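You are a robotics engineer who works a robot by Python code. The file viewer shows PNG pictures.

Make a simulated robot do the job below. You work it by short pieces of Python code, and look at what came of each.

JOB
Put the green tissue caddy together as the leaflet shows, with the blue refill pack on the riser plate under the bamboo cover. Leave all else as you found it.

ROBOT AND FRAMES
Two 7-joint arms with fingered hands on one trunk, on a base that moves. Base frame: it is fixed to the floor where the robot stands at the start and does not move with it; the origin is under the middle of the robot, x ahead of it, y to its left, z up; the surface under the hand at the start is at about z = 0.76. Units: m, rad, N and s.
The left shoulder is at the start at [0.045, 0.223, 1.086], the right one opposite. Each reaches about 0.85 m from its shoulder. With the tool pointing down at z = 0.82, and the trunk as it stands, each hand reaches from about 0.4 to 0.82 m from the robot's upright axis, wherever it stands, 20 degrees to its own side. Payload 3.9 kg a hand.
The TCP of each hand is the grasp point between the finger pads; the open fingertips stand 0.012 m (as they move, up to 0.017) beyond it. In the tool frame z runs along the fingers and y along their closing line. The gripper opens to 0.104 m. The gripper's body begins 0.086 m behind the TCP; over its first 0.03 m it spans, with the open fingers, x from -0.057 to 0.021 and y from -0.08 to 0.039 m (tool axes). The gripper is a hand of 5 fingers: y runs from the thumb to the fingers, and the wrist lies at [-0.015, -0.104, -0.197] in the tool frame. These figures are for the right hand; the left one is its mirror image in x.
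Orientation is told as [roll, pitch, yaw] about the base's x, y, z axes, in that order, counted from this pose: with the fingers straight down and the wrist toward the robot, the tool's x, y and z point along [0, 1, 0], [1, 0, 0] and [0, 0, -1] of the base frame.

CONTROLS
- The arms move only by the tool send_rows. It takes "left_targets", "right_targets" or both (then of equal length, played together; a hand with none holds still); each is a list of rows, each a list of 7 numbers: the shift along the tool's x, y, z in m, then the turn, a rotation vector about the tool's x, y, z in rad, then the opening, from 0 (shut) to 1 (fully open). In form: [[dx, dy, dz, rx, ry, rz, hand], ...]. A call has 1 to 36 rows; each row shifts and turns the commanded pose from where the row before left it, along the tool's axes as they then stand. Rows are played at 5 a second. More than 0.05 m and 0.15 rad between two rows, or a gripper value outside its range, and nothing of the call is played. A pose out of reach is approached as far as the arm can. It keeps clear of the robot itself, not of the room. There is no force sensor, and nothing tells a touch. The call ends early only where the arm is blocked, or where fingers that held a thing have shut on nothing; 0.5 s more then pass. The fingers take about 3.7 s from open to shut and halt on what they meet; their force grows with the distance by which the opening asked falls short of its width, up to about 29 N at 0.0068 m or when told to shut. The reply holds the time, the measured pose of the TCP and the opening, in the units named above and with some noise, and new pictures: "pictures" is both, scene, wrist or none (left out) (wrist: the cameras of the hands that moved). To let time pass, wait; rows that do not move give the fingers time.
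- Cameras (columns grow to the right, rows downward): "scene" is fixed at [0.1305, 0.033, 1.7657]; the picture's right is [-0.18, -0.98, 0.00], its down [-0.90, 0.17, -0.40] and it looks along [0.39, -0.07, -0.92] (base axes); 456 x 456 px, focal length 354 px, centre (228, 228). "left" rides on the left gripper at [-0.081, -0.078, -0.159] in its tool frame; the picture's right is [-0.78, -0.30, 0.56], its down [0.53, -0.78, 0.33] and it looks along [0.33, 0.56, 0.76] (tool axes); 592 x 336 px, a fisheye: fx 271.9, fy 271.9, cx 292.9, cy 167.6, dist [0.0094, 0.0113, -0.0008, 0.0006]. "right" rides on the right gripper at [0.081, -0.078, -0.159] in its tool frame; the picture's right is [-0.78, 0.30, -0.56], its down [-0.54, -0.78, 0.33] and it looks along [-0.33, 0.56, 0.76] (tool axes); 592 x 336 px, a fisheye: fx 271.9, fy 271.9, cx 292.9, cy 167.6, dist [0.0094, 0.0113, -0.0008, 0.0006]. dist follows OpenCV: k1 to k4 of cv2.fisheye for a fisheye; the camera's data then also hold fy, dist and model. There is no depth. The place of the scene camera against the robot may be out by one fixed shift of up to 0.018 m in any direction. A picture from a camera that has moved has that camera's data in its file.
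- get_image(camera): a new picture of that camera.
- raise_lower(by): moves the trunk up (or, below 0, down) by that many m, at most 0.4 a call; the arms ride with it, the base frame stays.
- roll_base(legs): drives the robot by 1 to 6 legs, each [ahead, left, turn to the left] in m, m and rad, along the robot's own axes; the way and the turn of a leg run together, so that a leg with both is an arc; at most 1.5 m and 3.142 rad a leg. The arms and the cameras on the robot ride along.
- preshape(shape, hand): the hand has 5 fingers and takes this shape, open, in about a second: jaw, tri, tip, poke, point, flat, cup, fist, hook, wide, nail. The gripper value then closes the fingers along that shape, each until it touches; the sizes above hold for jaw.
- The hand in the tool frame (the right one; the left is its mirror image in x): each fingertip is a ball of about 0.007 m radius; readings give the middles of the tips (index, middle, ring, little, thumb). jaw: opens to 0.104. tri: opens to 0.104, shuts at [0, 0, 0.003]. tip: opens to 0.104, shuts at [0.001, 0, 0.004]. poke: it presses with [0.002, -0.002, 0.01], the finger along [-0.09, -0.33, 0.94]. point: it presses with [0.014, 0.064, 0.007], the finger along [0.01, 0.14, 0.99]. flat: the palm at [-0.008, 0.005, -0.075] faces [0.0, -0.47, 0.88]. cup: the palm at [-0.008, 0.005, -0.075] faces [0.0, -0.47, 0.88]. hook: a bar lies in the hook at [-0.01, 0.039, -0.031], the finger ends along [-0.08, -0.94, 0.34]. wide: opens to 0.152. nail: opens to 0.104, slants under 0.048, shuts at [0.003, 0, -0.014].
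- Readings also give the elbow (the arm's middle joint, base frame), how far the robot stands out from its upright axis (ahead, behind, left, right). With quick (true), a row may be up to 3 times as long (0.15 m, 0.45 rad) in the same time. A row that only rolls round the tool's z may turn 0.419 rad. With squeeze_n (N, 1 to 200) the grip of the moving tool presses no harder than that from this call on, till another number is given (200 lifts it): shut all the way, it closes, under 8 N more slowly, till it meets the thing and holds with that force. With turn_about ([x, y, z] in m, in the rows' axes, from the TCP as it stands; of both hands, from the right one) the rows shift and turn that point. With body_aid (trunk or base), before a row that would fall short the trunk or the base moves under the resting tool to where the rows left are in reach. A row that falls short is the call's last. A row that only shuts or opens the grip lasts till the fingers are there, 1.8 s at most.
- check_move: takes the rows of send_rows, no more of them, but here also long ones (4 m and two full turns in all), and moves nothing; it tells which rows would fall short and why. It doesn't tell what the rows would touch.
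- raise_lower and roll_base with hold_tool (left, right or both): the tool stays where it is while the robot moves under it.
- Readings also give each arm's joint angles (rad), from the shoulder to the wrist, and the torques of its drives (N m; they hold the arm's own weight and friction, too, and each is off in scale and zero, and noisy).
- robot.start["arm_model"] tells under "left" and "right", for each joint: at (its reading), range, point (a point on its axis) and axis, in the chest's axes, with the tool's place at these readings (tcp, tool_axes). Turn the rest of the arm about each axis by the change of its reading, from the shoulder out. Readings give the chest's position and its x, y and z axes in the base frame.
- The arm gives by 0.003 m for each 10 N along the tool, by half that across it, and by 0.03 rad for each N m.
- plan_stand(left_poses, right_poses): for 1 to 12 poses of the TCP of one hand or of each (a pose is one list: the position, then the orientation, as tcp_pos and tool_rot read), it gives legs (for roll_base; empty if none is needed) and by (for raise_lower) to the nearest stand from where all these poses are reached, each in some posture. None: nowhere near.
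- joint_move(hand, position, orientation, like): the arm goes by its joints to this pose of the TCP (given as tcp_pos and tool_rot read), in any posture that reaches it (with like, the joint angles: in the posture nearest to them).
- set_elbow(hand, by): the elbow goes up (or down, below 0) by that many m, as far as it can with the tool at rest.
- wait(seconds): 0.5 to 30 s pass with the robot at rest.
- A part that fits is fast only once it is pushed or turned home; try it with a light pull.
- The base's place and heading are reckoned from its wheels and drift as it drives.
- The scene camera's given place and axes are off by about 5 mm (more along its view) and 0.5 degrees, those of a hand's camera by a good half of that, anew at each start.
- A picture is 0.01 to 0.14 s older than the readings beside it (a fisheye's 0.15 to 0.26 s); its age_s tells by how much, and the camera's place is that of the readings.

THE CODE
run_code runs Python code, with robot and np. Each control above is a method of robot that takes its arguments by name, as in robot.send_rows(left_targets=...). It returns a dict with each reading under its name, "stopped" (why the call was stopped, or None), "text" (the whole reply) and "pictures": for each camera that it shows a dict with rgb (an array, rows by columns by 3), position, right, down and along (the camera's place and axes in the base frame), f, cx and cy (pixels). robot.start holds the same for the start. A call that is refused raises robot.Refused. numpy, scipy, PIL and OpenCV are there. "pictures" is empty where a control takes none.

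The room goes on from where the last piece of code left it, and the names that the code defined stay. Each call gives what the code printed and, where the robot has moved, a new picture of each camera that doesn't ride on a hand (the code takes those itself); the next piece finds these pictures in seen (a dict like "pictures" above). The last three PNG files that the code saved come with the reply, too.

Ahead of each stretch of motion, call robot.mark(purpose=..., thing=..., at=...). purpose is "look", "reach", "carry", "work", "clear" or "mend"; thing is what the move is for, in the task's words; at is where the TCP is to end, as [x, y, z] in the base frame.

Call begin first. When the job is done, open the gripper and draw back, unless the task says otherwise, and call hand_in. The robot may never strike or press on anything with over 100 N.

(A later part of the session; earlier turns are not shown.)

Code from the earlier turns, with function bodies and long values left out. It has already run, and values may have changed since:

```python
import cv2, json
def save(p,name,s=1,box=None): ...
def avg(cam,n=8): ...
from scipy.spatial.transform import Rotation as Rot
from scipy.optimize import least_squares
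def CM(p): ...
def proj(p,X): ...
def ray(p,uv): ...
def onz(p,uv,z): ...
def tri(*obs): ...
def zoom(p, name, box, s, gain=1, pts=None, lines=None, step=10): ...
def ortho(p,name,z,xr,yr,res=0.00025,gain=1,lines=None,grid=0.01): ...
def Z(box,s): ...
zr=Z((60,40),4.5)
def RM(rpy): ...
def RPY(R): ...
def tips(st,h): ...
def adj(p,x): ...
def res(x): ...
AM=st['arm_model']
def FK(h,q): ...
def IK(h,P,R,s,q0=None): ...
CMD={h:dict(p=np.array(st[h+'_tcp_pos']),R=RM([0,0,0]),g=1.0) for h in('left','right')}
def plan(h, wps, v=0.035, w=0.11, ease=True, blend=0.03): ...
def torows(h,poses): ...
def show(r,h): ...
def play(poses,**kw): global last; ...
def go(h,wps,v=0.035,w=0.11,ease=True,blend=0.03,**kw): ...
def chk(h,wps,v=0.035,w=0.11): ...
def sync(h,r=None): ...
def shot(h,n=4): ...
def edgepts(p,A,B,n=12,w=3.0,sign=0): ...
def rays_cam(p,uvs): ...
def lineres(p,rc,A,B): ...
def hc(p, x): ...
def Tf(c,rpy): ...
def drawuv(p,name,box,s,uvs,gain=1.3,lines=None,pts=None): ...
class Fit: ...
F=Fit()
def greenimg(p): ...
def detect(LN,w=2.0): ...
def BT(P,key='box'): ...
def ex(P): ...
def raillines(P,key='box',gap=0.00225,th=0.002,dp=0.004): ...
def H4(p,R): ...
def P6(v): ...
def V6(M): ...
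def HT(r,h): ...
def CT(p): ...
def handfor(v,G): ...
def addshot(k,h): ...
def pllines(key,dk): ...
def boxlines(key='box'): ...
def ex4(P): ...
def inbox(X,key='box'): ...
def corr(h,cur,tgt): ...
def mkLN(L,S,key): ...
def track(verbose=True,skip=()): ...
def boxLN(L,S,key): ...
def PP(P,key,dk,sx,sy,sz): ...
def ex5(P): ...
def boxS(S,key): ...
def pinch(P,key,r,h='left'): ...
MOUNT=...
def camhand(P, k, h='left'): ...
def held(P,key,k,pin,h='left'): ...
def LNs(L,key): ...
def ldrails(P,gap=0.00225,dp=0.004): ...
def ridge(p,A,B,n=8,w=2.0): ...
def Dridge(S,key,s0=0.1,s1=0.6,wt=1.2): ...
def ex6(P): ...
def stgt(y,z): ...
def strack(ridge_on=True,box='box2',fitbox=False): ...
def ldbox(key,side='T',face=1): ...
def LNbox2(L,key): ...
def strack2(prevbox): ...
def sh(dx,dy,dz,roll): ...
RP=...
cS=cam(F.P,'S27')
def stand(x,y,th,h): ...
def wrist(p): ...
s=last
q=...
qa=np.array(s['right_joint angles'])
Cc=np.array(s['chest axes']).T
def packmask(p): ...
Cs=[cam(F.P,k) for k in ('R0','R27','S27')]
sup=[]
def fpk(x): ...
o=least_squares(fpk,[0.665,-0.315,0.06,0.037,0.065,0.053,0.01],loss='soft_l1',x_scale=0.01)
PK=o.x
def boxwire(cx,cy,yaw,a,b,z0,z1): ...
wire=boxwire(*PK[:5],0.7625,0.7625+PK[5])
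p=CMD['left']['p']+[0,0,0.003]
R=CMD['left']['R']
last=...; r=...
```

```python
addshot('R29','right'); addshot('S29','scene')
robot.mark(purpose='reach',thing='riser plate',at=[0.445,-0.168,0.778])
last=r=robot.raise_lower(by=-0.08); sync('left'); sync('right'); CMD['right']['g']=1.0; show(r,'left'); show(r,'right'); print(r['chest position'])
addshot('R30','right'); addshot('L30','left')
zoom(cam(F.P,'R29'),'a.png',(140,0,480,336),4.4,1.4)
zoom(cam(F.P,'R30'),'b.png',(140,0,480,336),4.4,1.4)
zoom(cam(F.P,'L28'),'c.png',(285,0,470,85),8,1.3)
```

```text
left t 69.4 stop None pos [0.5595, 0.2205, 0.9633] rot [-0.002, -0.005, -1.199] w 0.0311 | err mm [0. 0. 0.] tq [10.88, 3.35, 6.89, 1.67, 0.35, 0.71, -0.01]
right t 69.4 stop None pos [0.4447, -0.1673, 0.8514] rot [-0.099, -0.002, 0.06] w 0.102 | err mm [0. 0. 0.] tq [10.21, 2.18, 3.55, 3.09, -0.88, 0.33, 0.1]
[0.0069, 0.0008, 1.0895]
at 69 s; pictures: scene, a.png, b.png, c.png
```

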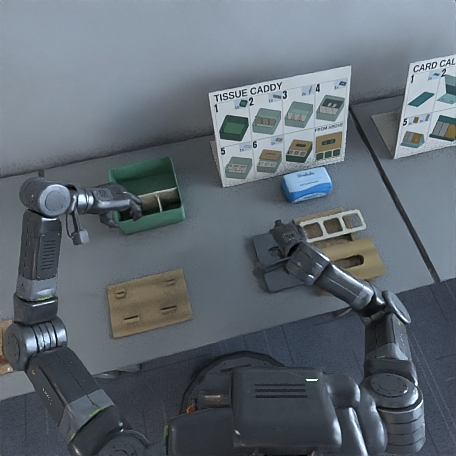

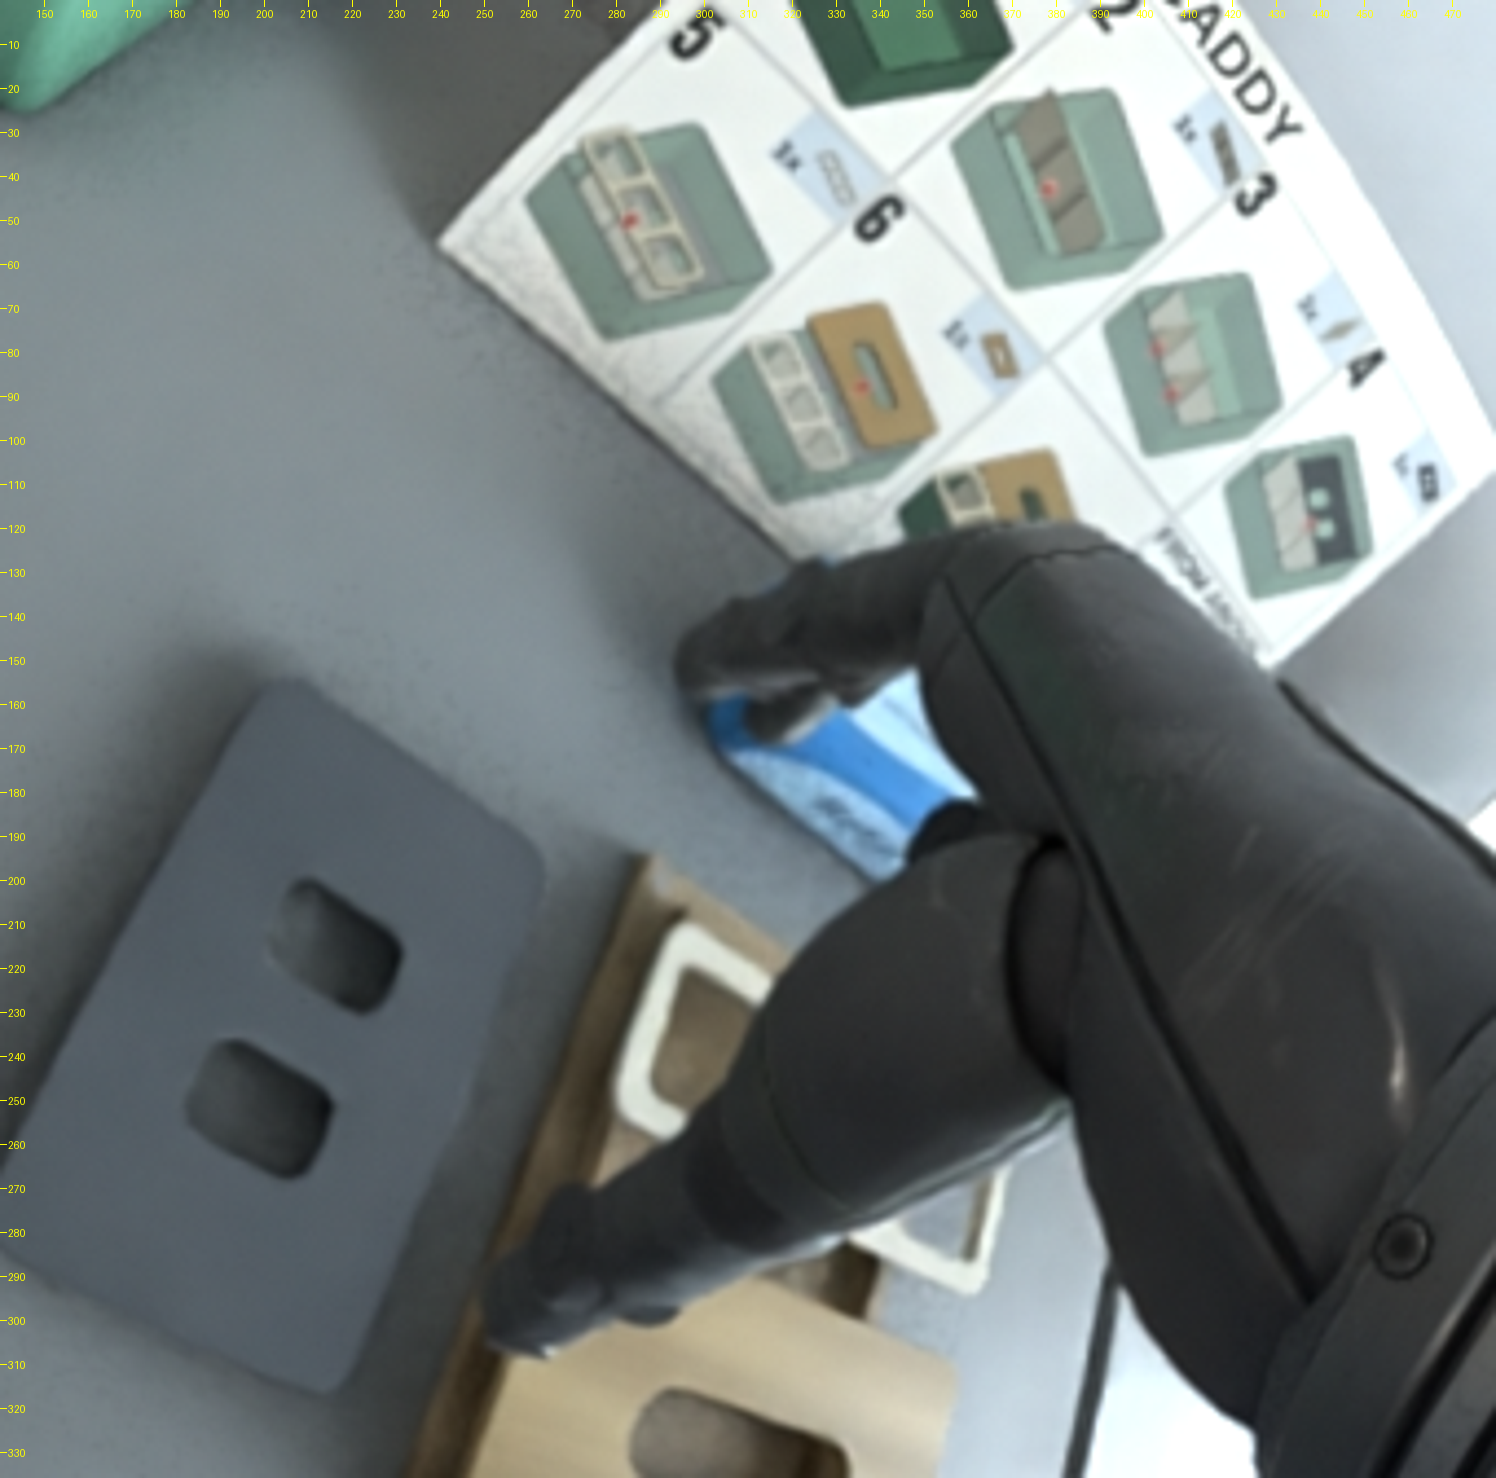

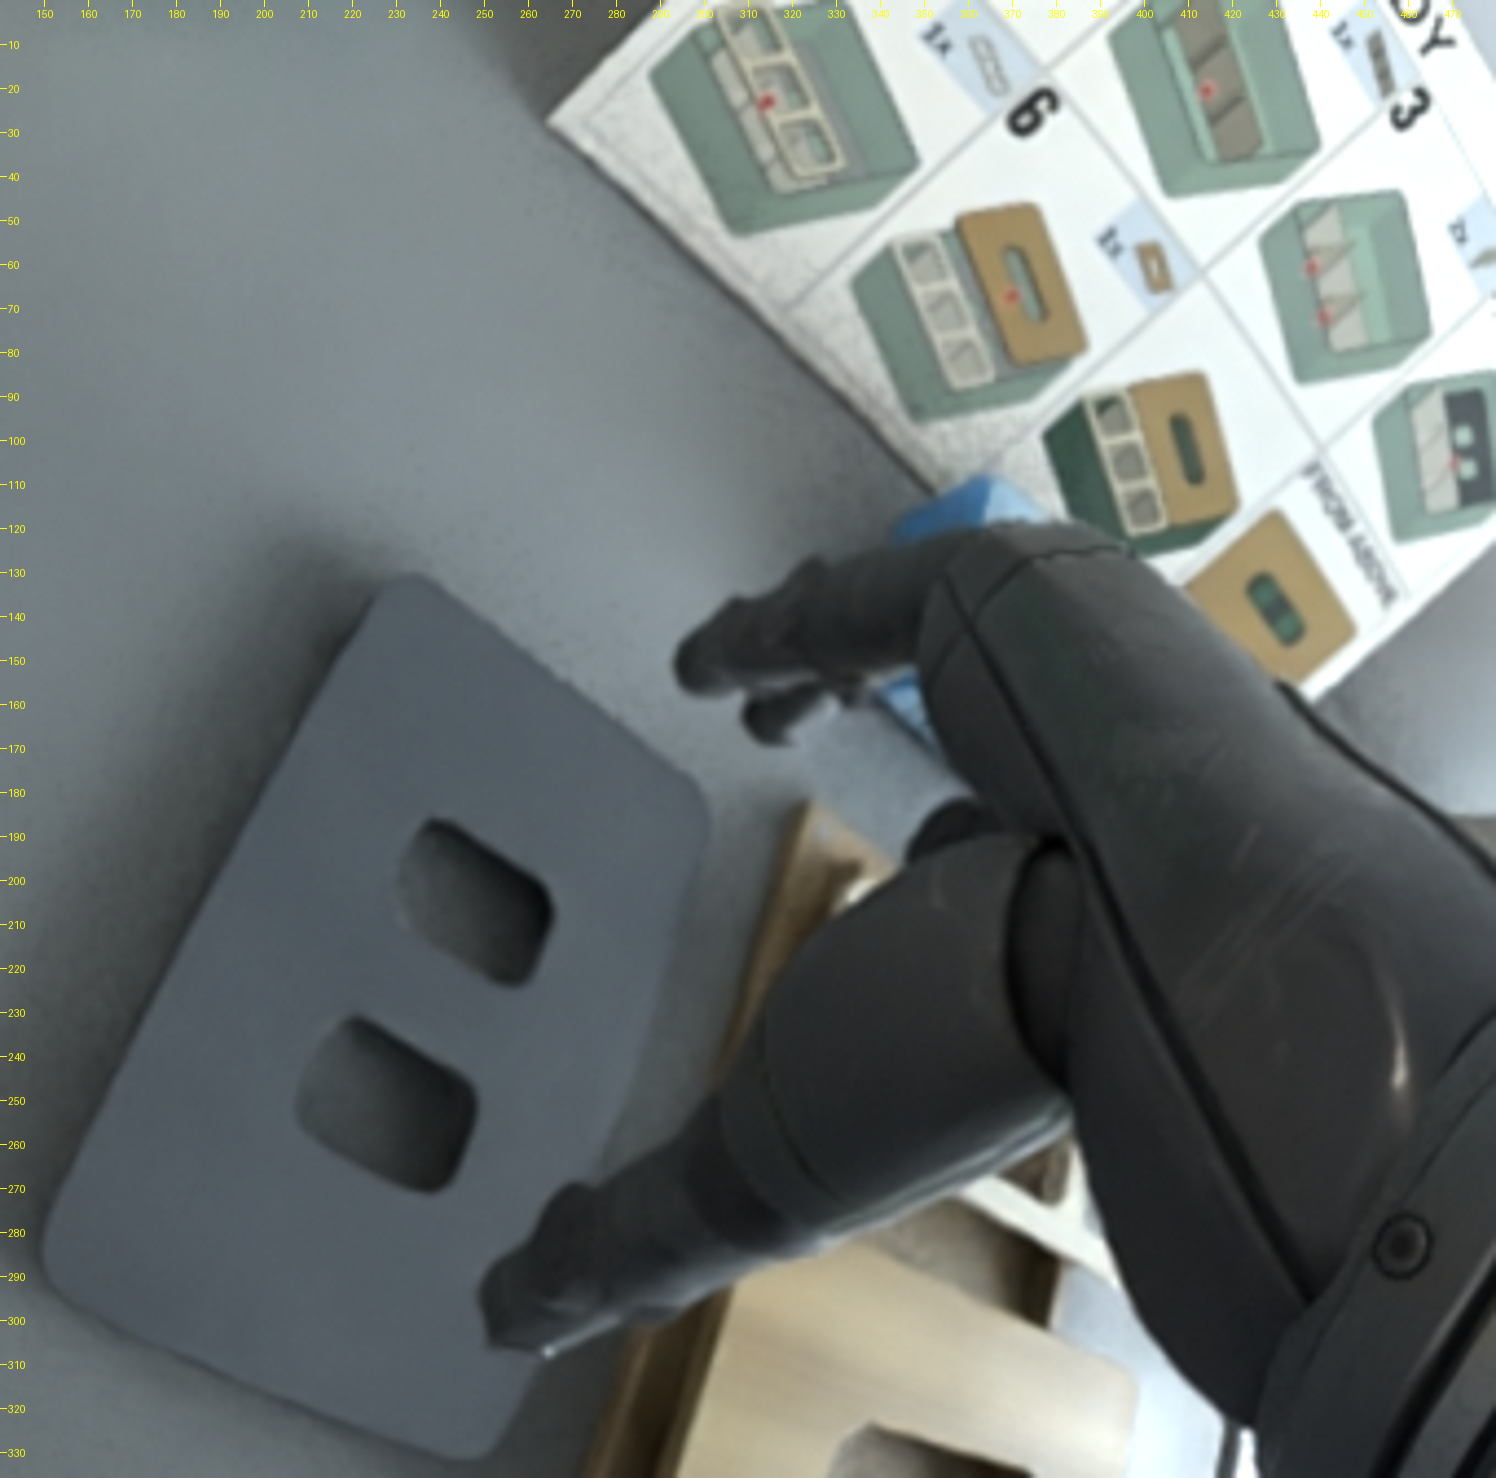

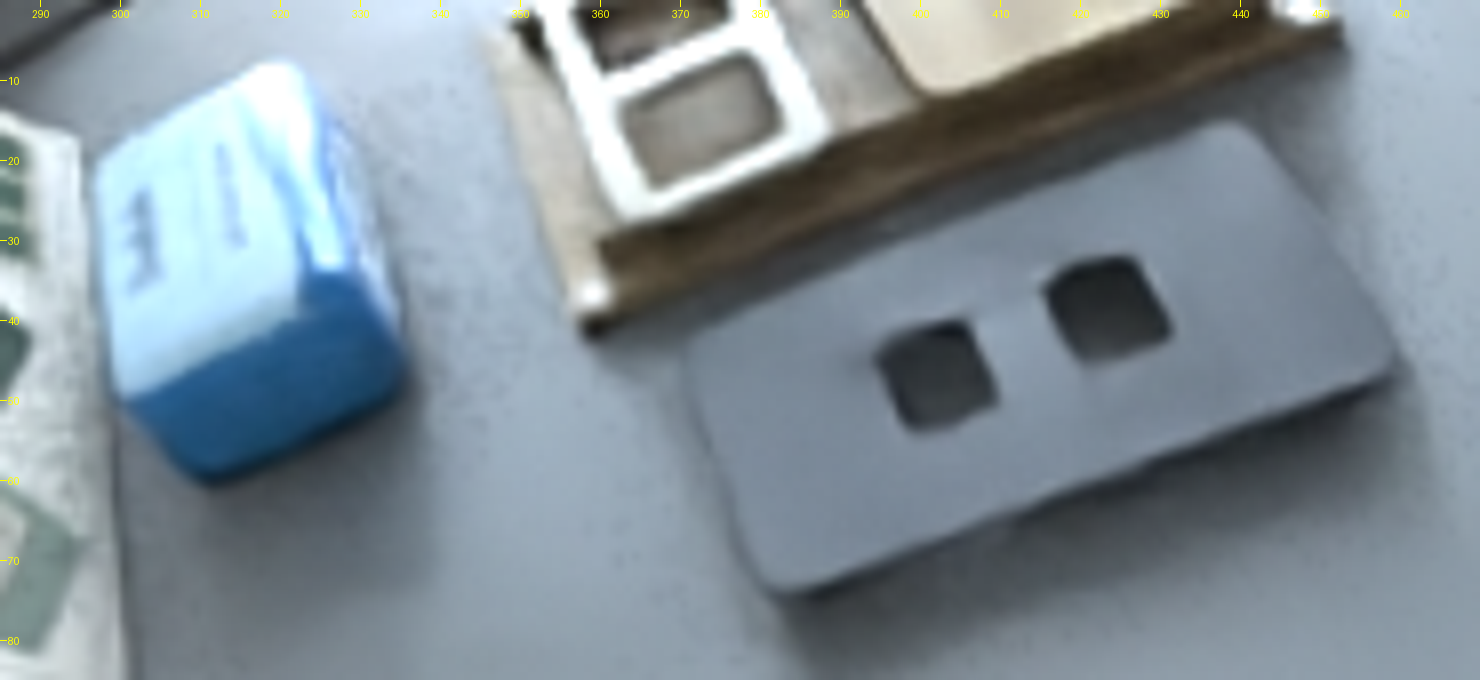

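```python
def rline(key,dk,ax,ci,sg,ei,out,k,th=None,off=0.0):
    # edge normal along local axis ax, at sg*dims[ci]; spans +-dims[ei]; out: material's outward sign
    def f(P,use=[None]):
        d=P[dk]; M=P6(P[key]); c=sg*d[ci]; e=d[ei]
        if f.low is None:
            o=np.linalg.inv(M)@np.r_[cam(P,k)['position'],1]; f.low=(o[ax]-c)*out>0
        z=-(d[-1] if th is None else th) if f.low else 0
        A=[c,off-e,z,1] if ax==0 else [off-e,c,z,1]; B=[c,off+e,z,1] if ax==0 else [off+e,c,z,1]
        return (M@A)[:3],(M@B)[:3]
    f.low=None; return f
def outer(k,key,dk,sides,wt=1,th=None,o={}):
    L=[]
    for s in sides:
        s,s0,s1=(s,.12,.88) if isinstance(s,str) else s
        ax=0 if s[1]=='x' else 1; sg=1 if s[0]=='+' else -1
        L.append((k,rline(key,dk,ax,ax,sg,1-ax,sg,k,th),s0,s1,wt,o))
    return L
def rholes(k,key,wt=1):
    L=[]
    for sg in(1,-1):
        L+=[(k,rline(key,'rd',0,2,sg,4,sg,k),.3,.7,wt,{'n':4}),(k,rline(key,'rd',0,3,sg,4,-sg,k),.3,.7,wt,{'n':4})]
        for s2 in(1,-1): L.append((k,rline(key,'rd',1,4,s2,2,-s2,k,off=sg*0.025),.3,.7,wt,{'n':3}))
    return L
F.add('ri0',[0.4455,-0.169,0.777,0,0,0.06],[.01,.01,.01,.001,.001,.03]); F.add('rd',[0.088,0.053,0.0105,0.04,0.02,0.003],[.005]*5+[.0005])
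F.add('fr0',[0.514,-0.3545,0.787,0,0,0.06],[.01,.01,.01,.001,.001,.03]); F.add('fd',[0.0345,0.0985,0.003],[.005,.005,.001])
F.add('co0',[0.393,-0.360,0.790,0,0,0.06],[.01,.01,.01,.001,.001,.03]); F.add('cd',[0.06,0.0985,0.004],[.005,.005,.002])
for k in ('R27','R29','R30','L28'): F.sig['n'+k]=np.array([.0007]*3+[.002]*3)
A4=['+x','-x','+y','-y']
LNr=outer('R30','ri0','rd',['+x','-x',('+y',.1,.7),('-y',.4,.9)])+rholes('R30','ri0')+outer('R29','ri0','rd',['+x','-x',('+y',.1,.7)])+rholes('R29','ri0')+outer('L28','ri0','rd',A4,th=0)+rholes('L28','ri0')+outer('R0','ri0','rd',['+x'])+rholes('R0','ri0',.6)+outer('S27','ri0','rd',['+x'],.5)
LNf=outer('R0','fr0','fd',A4)+outer('R27','fr0','fd',A4)+outer('S27','fr0','fd',A4,.6)+outer('L28','fr0','fd',['+y',('+x',.6,.9),('-x',.65,.9)])+outer('R29','fr0','fd',[('+y',.2,.8)])
LNc=outer('R0','co0','cd',['+x','+y',('-x',.4,.9)])+outer('R27','co0','cd',['+x','+y',('-x',.15,.9),('-y',.6,.9)])+outer('S27','co0','cd',A4,.6)+outer('L28','co0','cd',[('+y',.5,.85),('+x',.8,.92)])
zR=Z((140,0),4.4); zL28=Z((180,0),4.4); zR27=Z((60,0),4.2)
PT2={'leaf':[('R29',zR(437,244)),('R30',zR(545,122)),('L28',zL28(546,553)),('R27',zR27(459,157))],
'rackFL':[('R29',zR(644,853)),('R30',zR(812,801)),('R27',zR27(601,559)),('R0',zr(708,324))],
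'dot5':[('R29',zR(629,221)),('R30',zR(766,102)),('L28',zL28(444,445)),('R27',zR27(586,116))],
'dot3':[('R29',zR(1173,395)),('R30',zR(1324,317)),('R27',zR27(1055,167))]}
KN2=KN[2:]+[('R30',tips(last,'right')[0],zR(703,663)),('R30',tips(last,'right')[1],zR(772,715))]
for w in (3.5,2,1.6):
    Dr=detect(LNr+LNf+LNc,w); F.solve(mkres(Dr,PT2,KN2),['cR','ri0','rd','fr0','fd','co0','cd','nR0','nR27','nR29','nR30','nL28'])
report(Dr)
for k in ['cR','ri0','rd','fr0','fd','co0','cd','nR30','nL28']: print(k,F.P[k],F.sd[k])
def packsup(k,thr=38):
    c=cam(F.P,k); a=np.asarray(c['rgb']).astype(float); m=(((a[...,2]-a[...,0])>thr)&(a[...,2]>70)).astype('uint8'); n,lab=cv2.connectedComponents(m); u=proj(c,[0.665,-0.315,0.81]).astype(int); m=(lab==lab[u[1],u[0]]); pts=np.argwhere(m)[:,::-1]+0.5; out=[]
    for a in np.linspace(0,2*np.pi,36,endpoint=False):
        d=np.array([np.cos(a),np.sin(a)]); uv=pts[(pts@d).argmax()]+0.3*d; n=np.cross(ray(c,uv),ray(c,uv+[-d[1],d[0]])); n/=np.linalg.norm(n)
        if n@ray(c,uv+d)<0: n=-n
        out.append((n,n@c['position']))
    return out
sup=packsup('R0',30)+packsup('R27',30)+packsup('S27',42)+packsup('L28',38)
o=least_squares(fpk,PK,loss='soft_l1',x_scale=0.01); print(o.x,np.std(o.fun)); PK=o.x
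drawuv(cam(F.P,'R30'),'a.png',(140,110,340,336),6,[u for d in Dr if d[0]=='R30' for u in d[2]],1.6,lines=[d[1](F.P) for d in Dr if d[0]=='R30'])
drawuv(cam(F.P,'L28'),'c.png',(285,0,470,85),8,[u for d in Dr if d[0]=='L28' for u in d[2]],1.2,lines=[d[1](F.P) for d in Dr if d[0]=='L28']+boxwire(*PK[:5],0.7625,0.7625+PK[5]))
```

```text
0:R30 n10 -0.22/0.16; 1:R30 n9 -0.01/0.24; 2:R30 n10 0.02/0.11; 3:R30 n8 -0.42/0.50; 4:R30 n4 0.28/0.04; 5:R30 n4 0.10/0.07; 6:R30 n3 0.05/0.29; 7:R30 n3 0.31/0.17; 8:R30 n4 0.23/0.19; 9:R30 n4 0.00/0.07; 10:R30 n3 0.09/0.37; 11:R30 n3 0.48/0.05; 12:R29 n10 0.09/0.13; 13:R29 n8 -0.34/0.72; 14:R29 n10 -0.21/0.19; 15:R29 n4 0.25/0.08; 16:R29 n4 -0.10/0.17; 17:R29 n3 0.44/0.28; 18:R29 n3 0.10/0.08; 19:R29 n4 0.13/0.05; 20:R29 n4 -0.29/0.08; 21:R29 n3 0.21/0.04; 22:R29 n3 -0.09/0.17; 23:L28 n10 -0.14/0.64; 24:L28 n10 -0.03/0.31; 25:L28 n10 -0.32/0.13; 26:L28 n10 -0.27/0.13; 27:L28 n4 0.10/0.07; 28:L28 n4 -0.40/0.07; 29:L28 n3 0.22/0.05; 30:L28 n3 0.50/0.16; 31:L28 n4 0.12/0.12; 32:L28 n4 0.20/0.07; 33:L28 n3 0.38/0.00; 34:L28 n3 0.38/0.08; 35:R0 n10 0.02/0.15; 36:R0 n3 -0.05/0.16; 37:R0 n4 0.31/0.08; 38:R0 n3 0.35/0.16; 39:R0 n3 -0.04/0.20; 40:R0 n4 0.50/0.10; 41:R0 n4 0.31/0.14; 42:R0 n3 0.08/0.04; 43:R0 n3 -0.08/0.08; 44:S27 n10 -0.04/0.15; 45:R0 n10 -0.06/0.13; 46:R0 n10 0.06/0.16; 47:R0 n10 0.06/0.18; 48:R0 n10 -0.09/0.22; 49:R27 n10 0.06/0.12; 50:R27 n10 -0.07/0.17; 51:R27 n10 -0.12/0.17; 52:R27 n10 0.17/0.17; 53:S27 n10 -0.17/0.12; 54:S27 n10 -0.14/0.15; 55:S27 n10 -0.10/0.16; 56:S27 n10 -0.35/0.15; 57:L28 n10 0.01/0.07; 58:L28 n10 0.04/0.14; 59:L28 n7 0.04/0.05; 60:R29 n10 0.06/0.19; 61:R0 n10 0.03/0.34; 62:R0 n10 0.12/0.12; 63:R0 n10 0.09/0.13; 64:R27 n9 -0.01/0.34; 65:R27 n10 -0.13/0.16; 66:R27 n10 -0.09/0.13; 67:R27 n10 0.05/0.08; 68:S27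 n10 -0.28/0.34; 69:S27 n10 -0.09/0.11; 70:S27 n10 -0.22/0.13; 71:S27 n7 -0.49/0.37; 72:L28 n10 0.07/0.08; 73:L28 n10 0.05/0.07; 
cR [ 0.0004 -0.0001 -0.0032 -0.0008 -0.0004 -0.0031] [0.0011 0.0011 0.0014 0.0034 0.0031 0.0027]
ri0 [ 0.4436 -0.1668  0.7777  0.      0.0001  0.0716] [0.0008 0.0008 0.0015 0.001  0.001  0.0049]
rd [0.0885 0.0535 0.0107 0.0393 0.0202 0.0025] [0.0004 0.0003 0.0003 0.0003 0.0003 0.0004]
fr0 [ 0.5102 -0.3519  0.7925  0.      0.      0.0594] [0.001  0.0011 0.0017 0.001  0.001  0.0063]
fd [0.0341 0.0971 0.0028] [0.0004 0.0005 0.0009]
co0 [ 0.39   -0.357   0.7943  0.     -0.      0.0664] [0.0008 0.0011 0.0021 0.001  0.001  0.0056]
cd [0.0585 0.0967 0.0035] [0.0004 0.0006 0.0017]
nR30 [ 0.0002 -0.0002 -0.0005  0.0007  0.0008  0.0014] [0.0006 0.0005 0.0006 0.0016 0.0017 0.0017]
nL28 [-0.0001  0.      0.0001 -0.0002 -0.0004 -0.0004] [0.0006 0.0007 0.0007 0.0016 0.0015 0.0016]
[ 0.6635 -0.3181  0.0434  0.0449  0.0735  0.0531  0.0178] 1.2018323483503541
at 69 s; pictures: a.png, c.png
```

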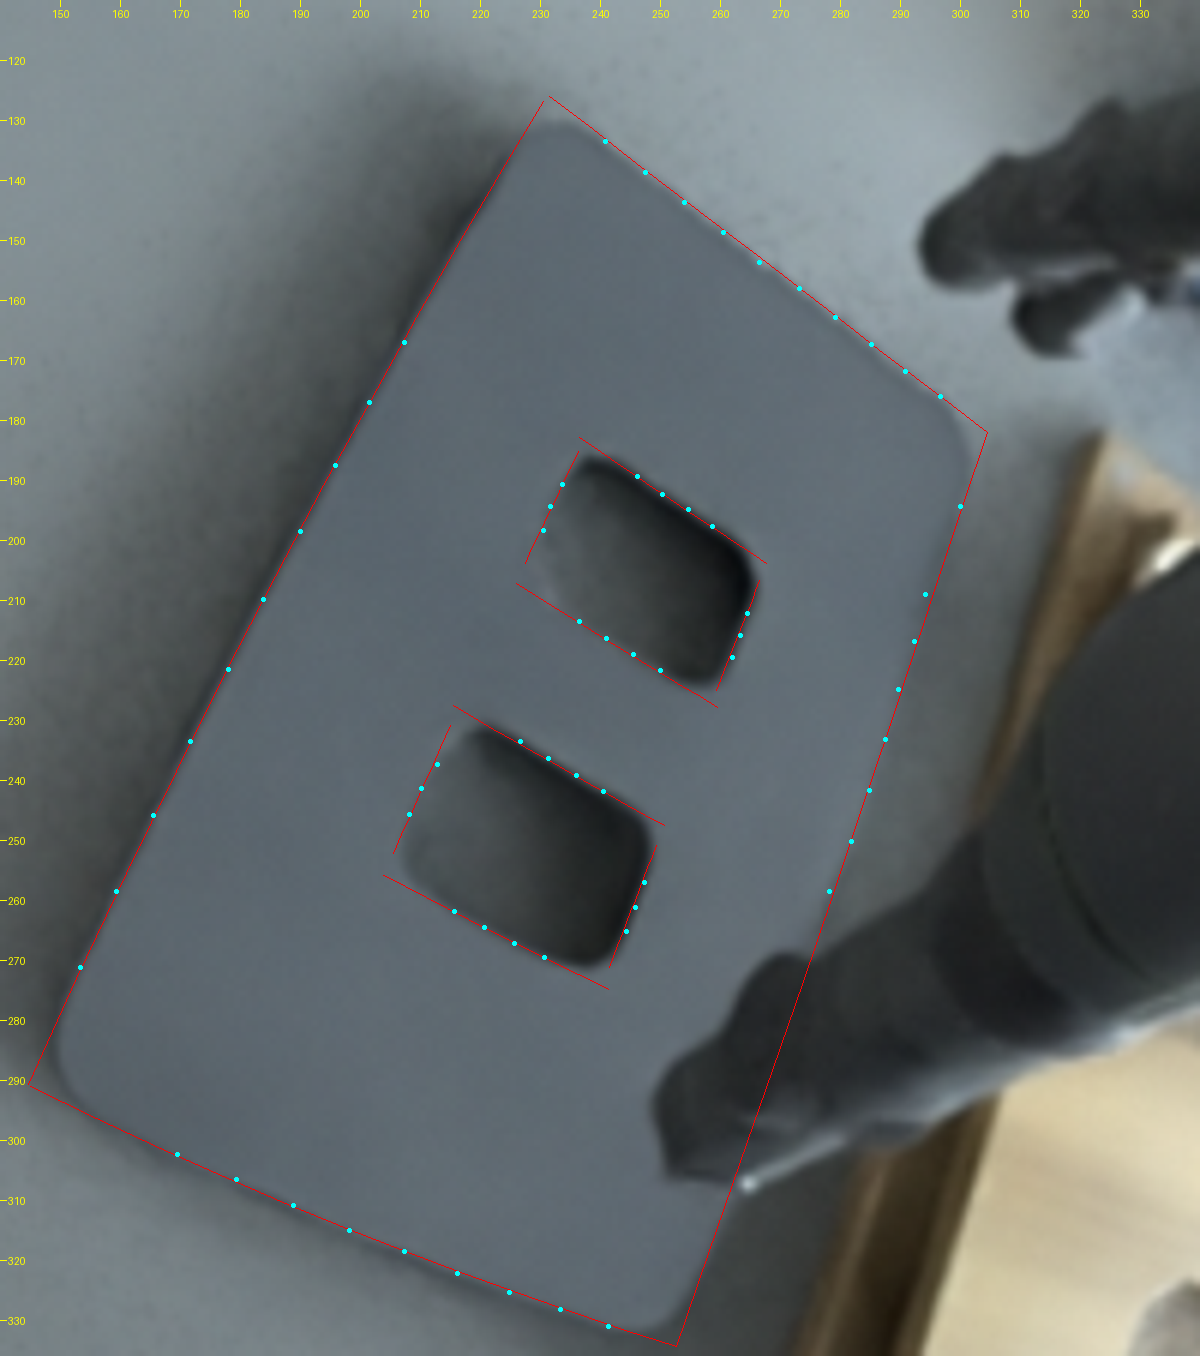

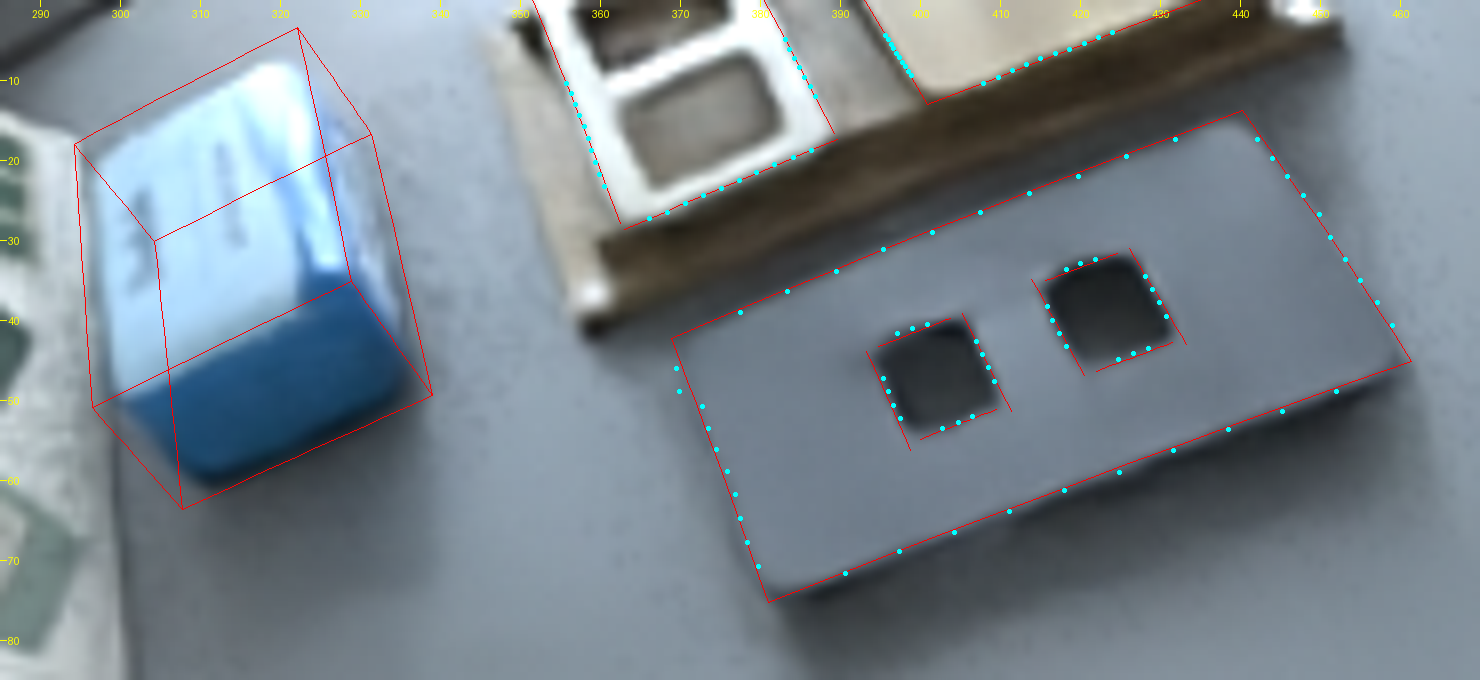

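```python
gr=np.array([0.4436,-0.1665,0.778])
ps=plan('right',[(gr+[0,0,0.02],[-0.1,0,0.07],0.3)],v=0.005); r=play({'right':ps+[ps[-1]]}); print(r['right_fingertips']); print(tips(r,'right'))
addshot('R31','right')
def riwire(key):
    a,b,h0,h1,hb,t=F.P['rd']; T=Tf(F.P[key][:3],F.P[key][3:])
    return [[T(*q,0) for q in ((x1,y),(x1,-y),(x0,-y),(x0,y),(x1,y))] for x0,x1,y in ((-a,a,b),(h0,h1,hb),(-h1,-h0,hb))]
zoom(cam(F.P,'R31'),'a.png',(160,80,400,336),5.5,1.6,lines=riwire('ri0'),pts=tips(r,'right')[[0,1,4]])
```

```text
right t 72.8 stop None pos [0.4442, -0.1683, 0.796] rot [-0.102, 0.003, 0.069] w 0.0307 | err mm [ 0.6 -1.8 -2. ] tq [9.24, 2.28, 3.76, 3.75, -0.71, 0.28, 0.14]
[[0.0077, 0.0211, 0.0034], [-0.0091, 0.0223, 0.0045], [-0.0242, -0.0077, -0.0544], [-0.036, -0.0087, -0.0622], [-0.0006, -0.0223, 0.0032]]
[[ 0.4647 -0.1595  0.7918]
 [ 0.4671 -0.1763  0.7924]
 [ 0.438  -0.1873  0.8526]
 [ 0.4377 -0.1983  0.8616]
 [ 0.422  -0.1708  0.7929]]
at 73 s; pictures: scene, a.png
```

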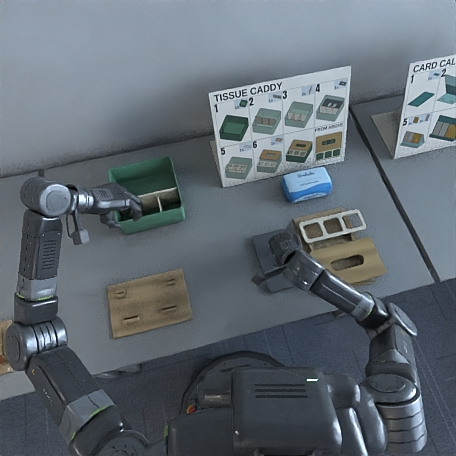

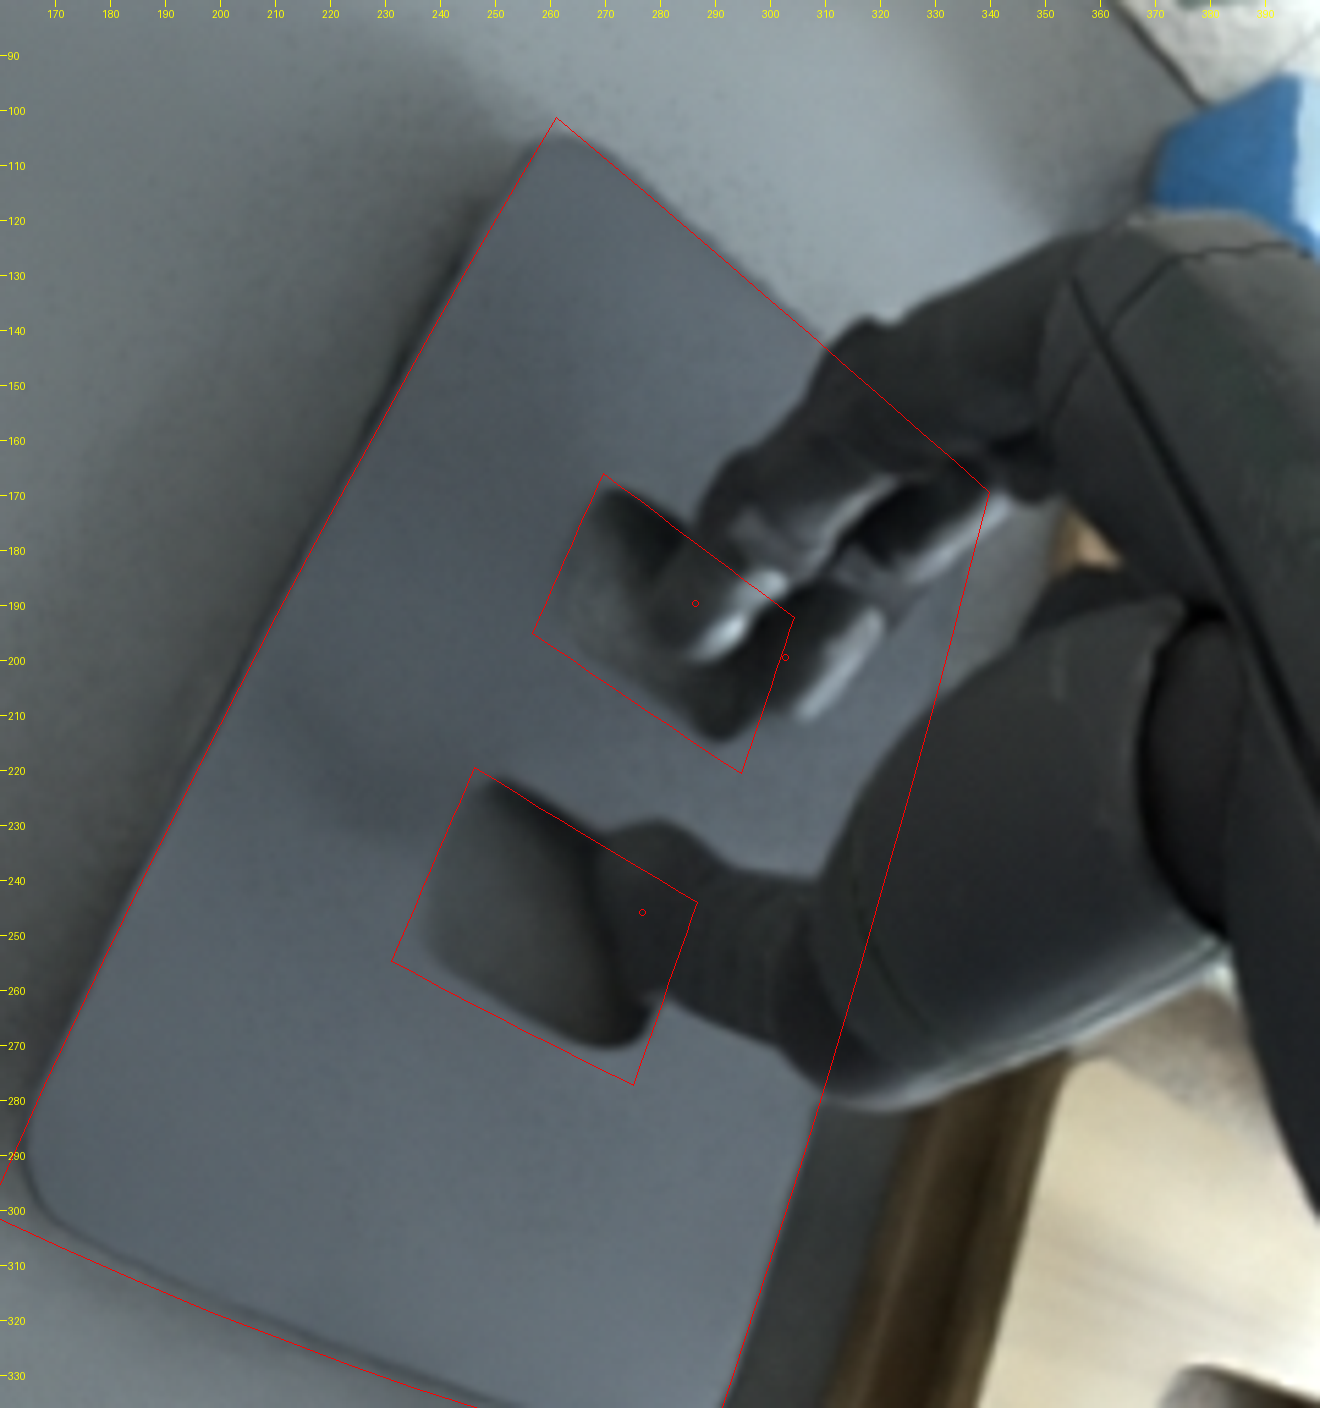

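```python
MOUNT['right']=np.mean([np.linalg.inv(HT(IM[k]['st'],'right'))@CT(IM[k]) for k in ('R0','R27','R29','R30','R31')],0); print(V6(MOUNT['right']))
for k in ('R0','R27','R29','R30','R31'): print(V6(np.linalg.inv(HT(IM[k]['st'],'right'))@CT(IM[k])))
Mx=np.diag([-1,1,1,1.]); Mr=Mx@MOUNT['left']@Mx; MOUNT['right']=P6((V6(Mr)*13+V6(MOUNT['right'])*5)/18); print(V6(MOUNT['right']))
F.sig['nR31']=np.array([.0009]*3+[.002]*3)
LN31=outer('R31','ri0','rd',['+x',('-x',.4,.88),('+y',.4,.9),('-y',.08,.25)])+[l for i,l in enumerate(rholes('R31','ri0')) if i in (0,2,5,6)]
for w in (4,2):
    D31=detect(LN31,w); F.solve(mkres(Dr+D31,PT2,KN2),['cR','ri0','rd','fr0','fd','co0','cd','nR0','nR27','nR29','nR30','nL28','nR31'])
report(D31)
for k in ['cR','ri0','rd','fr0','fd','co0','cd','nR30','nR31']: print(k,F.P[k],F.sd[k])
def tipsin(key,k,h='right'):
    t=np.array(IM[k]['st'][h+'_fingertips']); return (np.linalg.inv(P6(F.P[key]))@camhand(F.P,k,h)@np.c_[t,np.ones(5)].T).T[:,:3]
print(tipsin('ri0','R31')[[0,1,4]])
drawuv(cam(F.P,'R31'),'a.png',(160,80,400,336),5.5,[u for d in D31 for u in d[2]],1.8,lines=riwire('ri0'))
```

```text
[ 0.0815 -0.078  -0.159   0.4111  0.5907  2.7774]
[ 0.0817 -0.0791 -0.1586  0.4093  0.5915  2.7773]
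[ 0.0834 -0.0769 -0.1596  0.4116  0.5924  2.7776]
[ 0.0805 -0.0783 -0.1588  0.4126  0.5881  2.7795]
[ 0.0809 -0.0782 -0.1581  0.4104  0.5918  2.7753]
[ 0.0811 -0.0775 -0.1598  0.4115  0.5896  2.7774]
[ 0.0809 -0.0781 -0.1593  0.4118  0.5904  2.7774]
0:R31 n7 -0.18/0.57; 1:R31 n9 0.08/0.62; 2:R31 n10 0.09/0.25; 3:R31 n10 -0.00/0.12; 4:R31 n4 0.24/0.27; 5:R31 n3 -0.54/0.49; 6:R31 n4 -0.12/0.25; 7:R31 n3 0.12/0.05; 
cR [-0.0001  0.0004 -0.0036  0.0002  0.0009 -0.0027] [0.001  0.0011 0.0014 0.0033 0.0029 0.0026]
ri0 [ 0.4437 -0.1668  0.7778  0.      0.0001  0.0718] [0.0008 0.0008 0.0014 0.001  0.001  0.0043]
rd [0.0885 0.0535 0.0108 0.0393 0.0203 0.0025] [0.0004 0.0003 0.0002 0.0003 0.0002 0.0004]
fr0 [ 0.5103 -0.3519  0.7927  0.      0.      0.0594] [0.001  0.0011 0.0017 0.001  0.001  0.0063]
fd [0.0341 0.0972 0.0028] [0.0004 0.0005 0.0009]
co0 [ 0.39   -0.357   0.7943  0.     -0.      0.0663] [0.0008 0.001  0.002  0.001  0.001  0.0056]
cd [0.0585 0.0967 0.0034] [0.0004 0.0006 0.0017]
nR30 [ 0.0003 -0.0003 -0.0001  0.0011  0.001   0.0013] [0.0005 0.0005 0.0005 0.0016 0.0017 0.0017]
nR31 [-0.0004  0.0008 -0.0009 -0.001  -0.0002  0.0001] [0.0006 0.0006 0.0006 0.0018 0.0019 0.0019]
[[ 0.0207  0.0061  0.0145]
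 [ 0.0218 -0.0107  0.0151]
 [-0.0227 -0.002   0.0157]]
at 73 s; pictures: a.png
```

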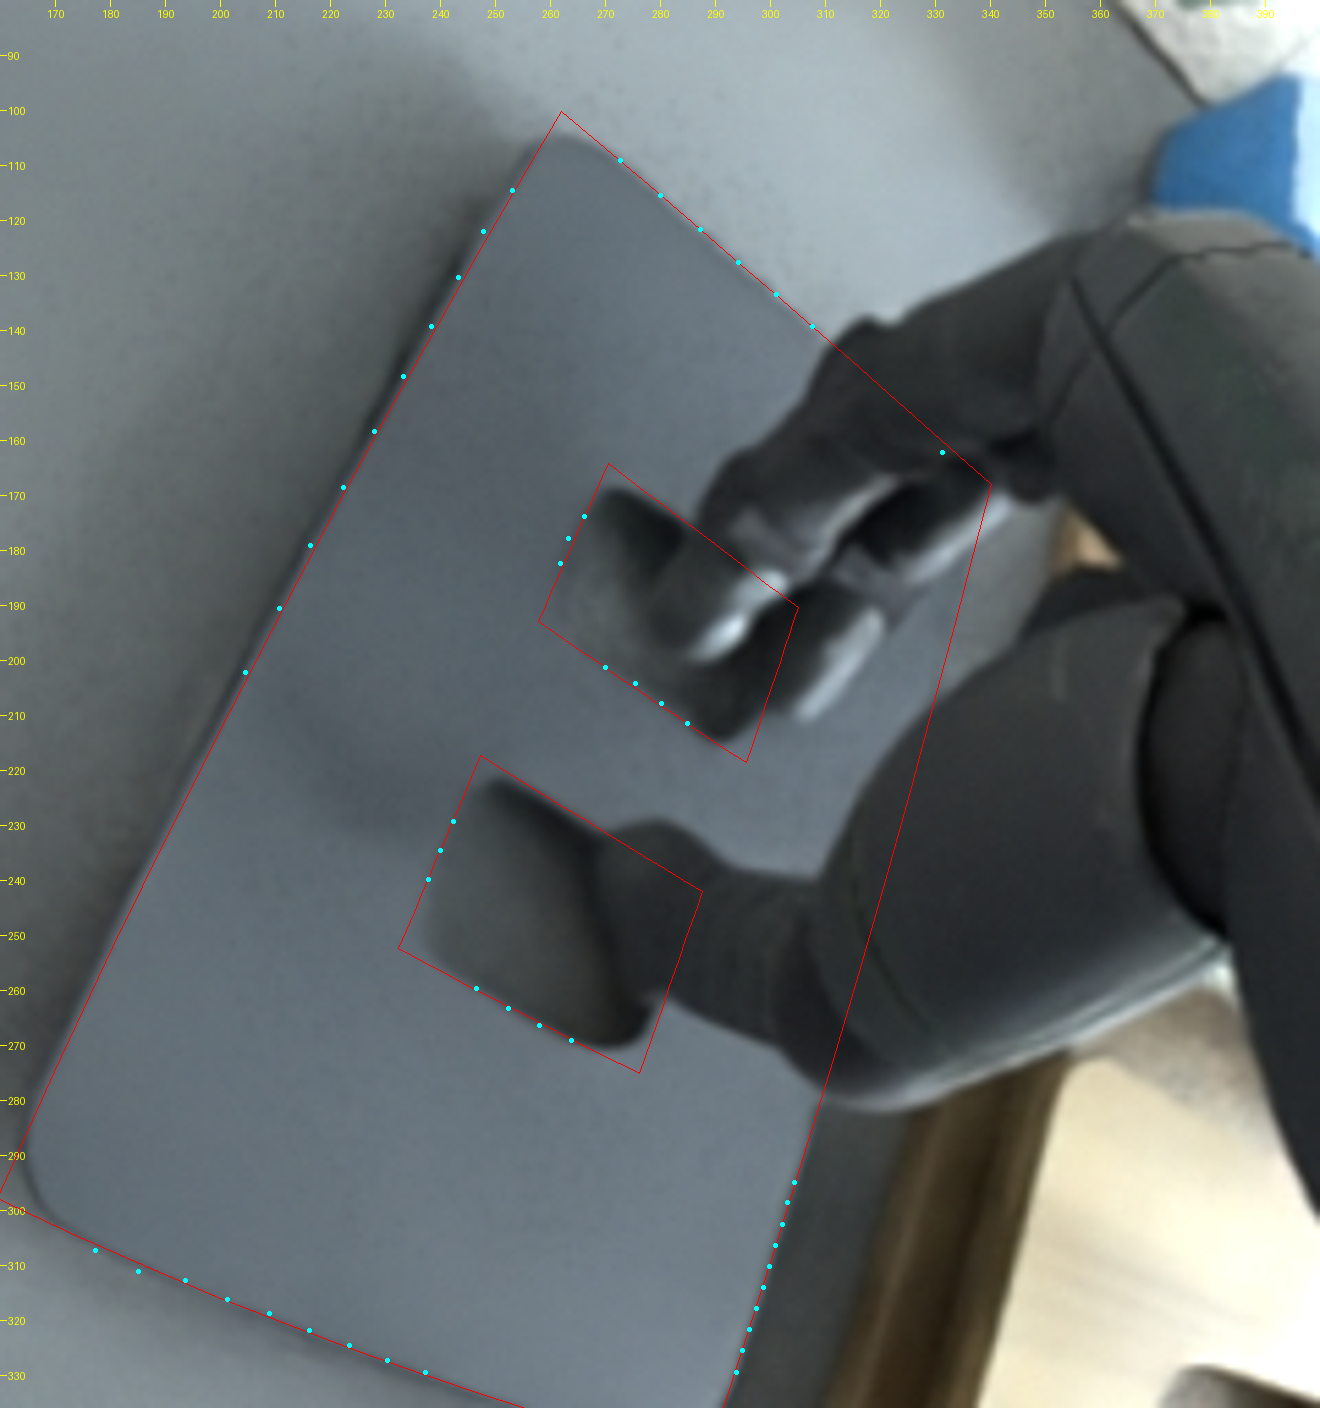

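```python
p=CMD['right']['p']+[0.0007,0.0026,0];R=CMD['right']['R']
robot.mark(purpose='reach',thing='riser plate',at=list(p+[0,0,-0.0188]))
r=play({'right':[(p+[0,0,-z],R,0.3) for z in (0.004,0.011,0.0165,0.0188)]+[(p+[0,0,-0.0188],R,0.0)]},squeeze_n=10); print(r['right_fingertips']); print(tips(r,'right'))
addshot('R32','right')
zoom(cam(F.P,'R32'),'a.png',(160,70,400,336),5.5,1.8,lines=riwire('ri0'),pts=tips(r,'right')[[0,1,4]])
addshot('L32','left'); u=proj(cam(F.P,'L32'),gr).astype(int); print(u)
zoom(cam(F.P,'L32'),'b.png',(330,0,460,70),10,1.4)
```

```text
right t 75.4 stop None pos [0.4441, -0.1656, 0.7767] rot [-0.1, 0.002, 0.069] w 0.0182 | err mm [-0.2 -1.7 -2.5] tq [9.14, 2.33, 4.17, 4.04, -0.8, 0.34, 0.14]
[[0.0088, 0.0154, 0.0033], [-0.0083, 0.0148, 0.002], [-0.0253, -0.0071, -0.0596], [-0.0358, -0.0063, -0.0661], [0.0001, -0.0169, 0.0036]]
[[ 0.4589 -0.1561  0.7725]
 [ 0.4594 -0.173   0.7755]
 [ 0.4385 -0.1853  0.8385]
 [ 0.44   -0.195   0.8461]
 [ 0.4273 -0.167   0.7731]]
[401  14]
at 75 s; pictures: scene, a.png, b.png
```

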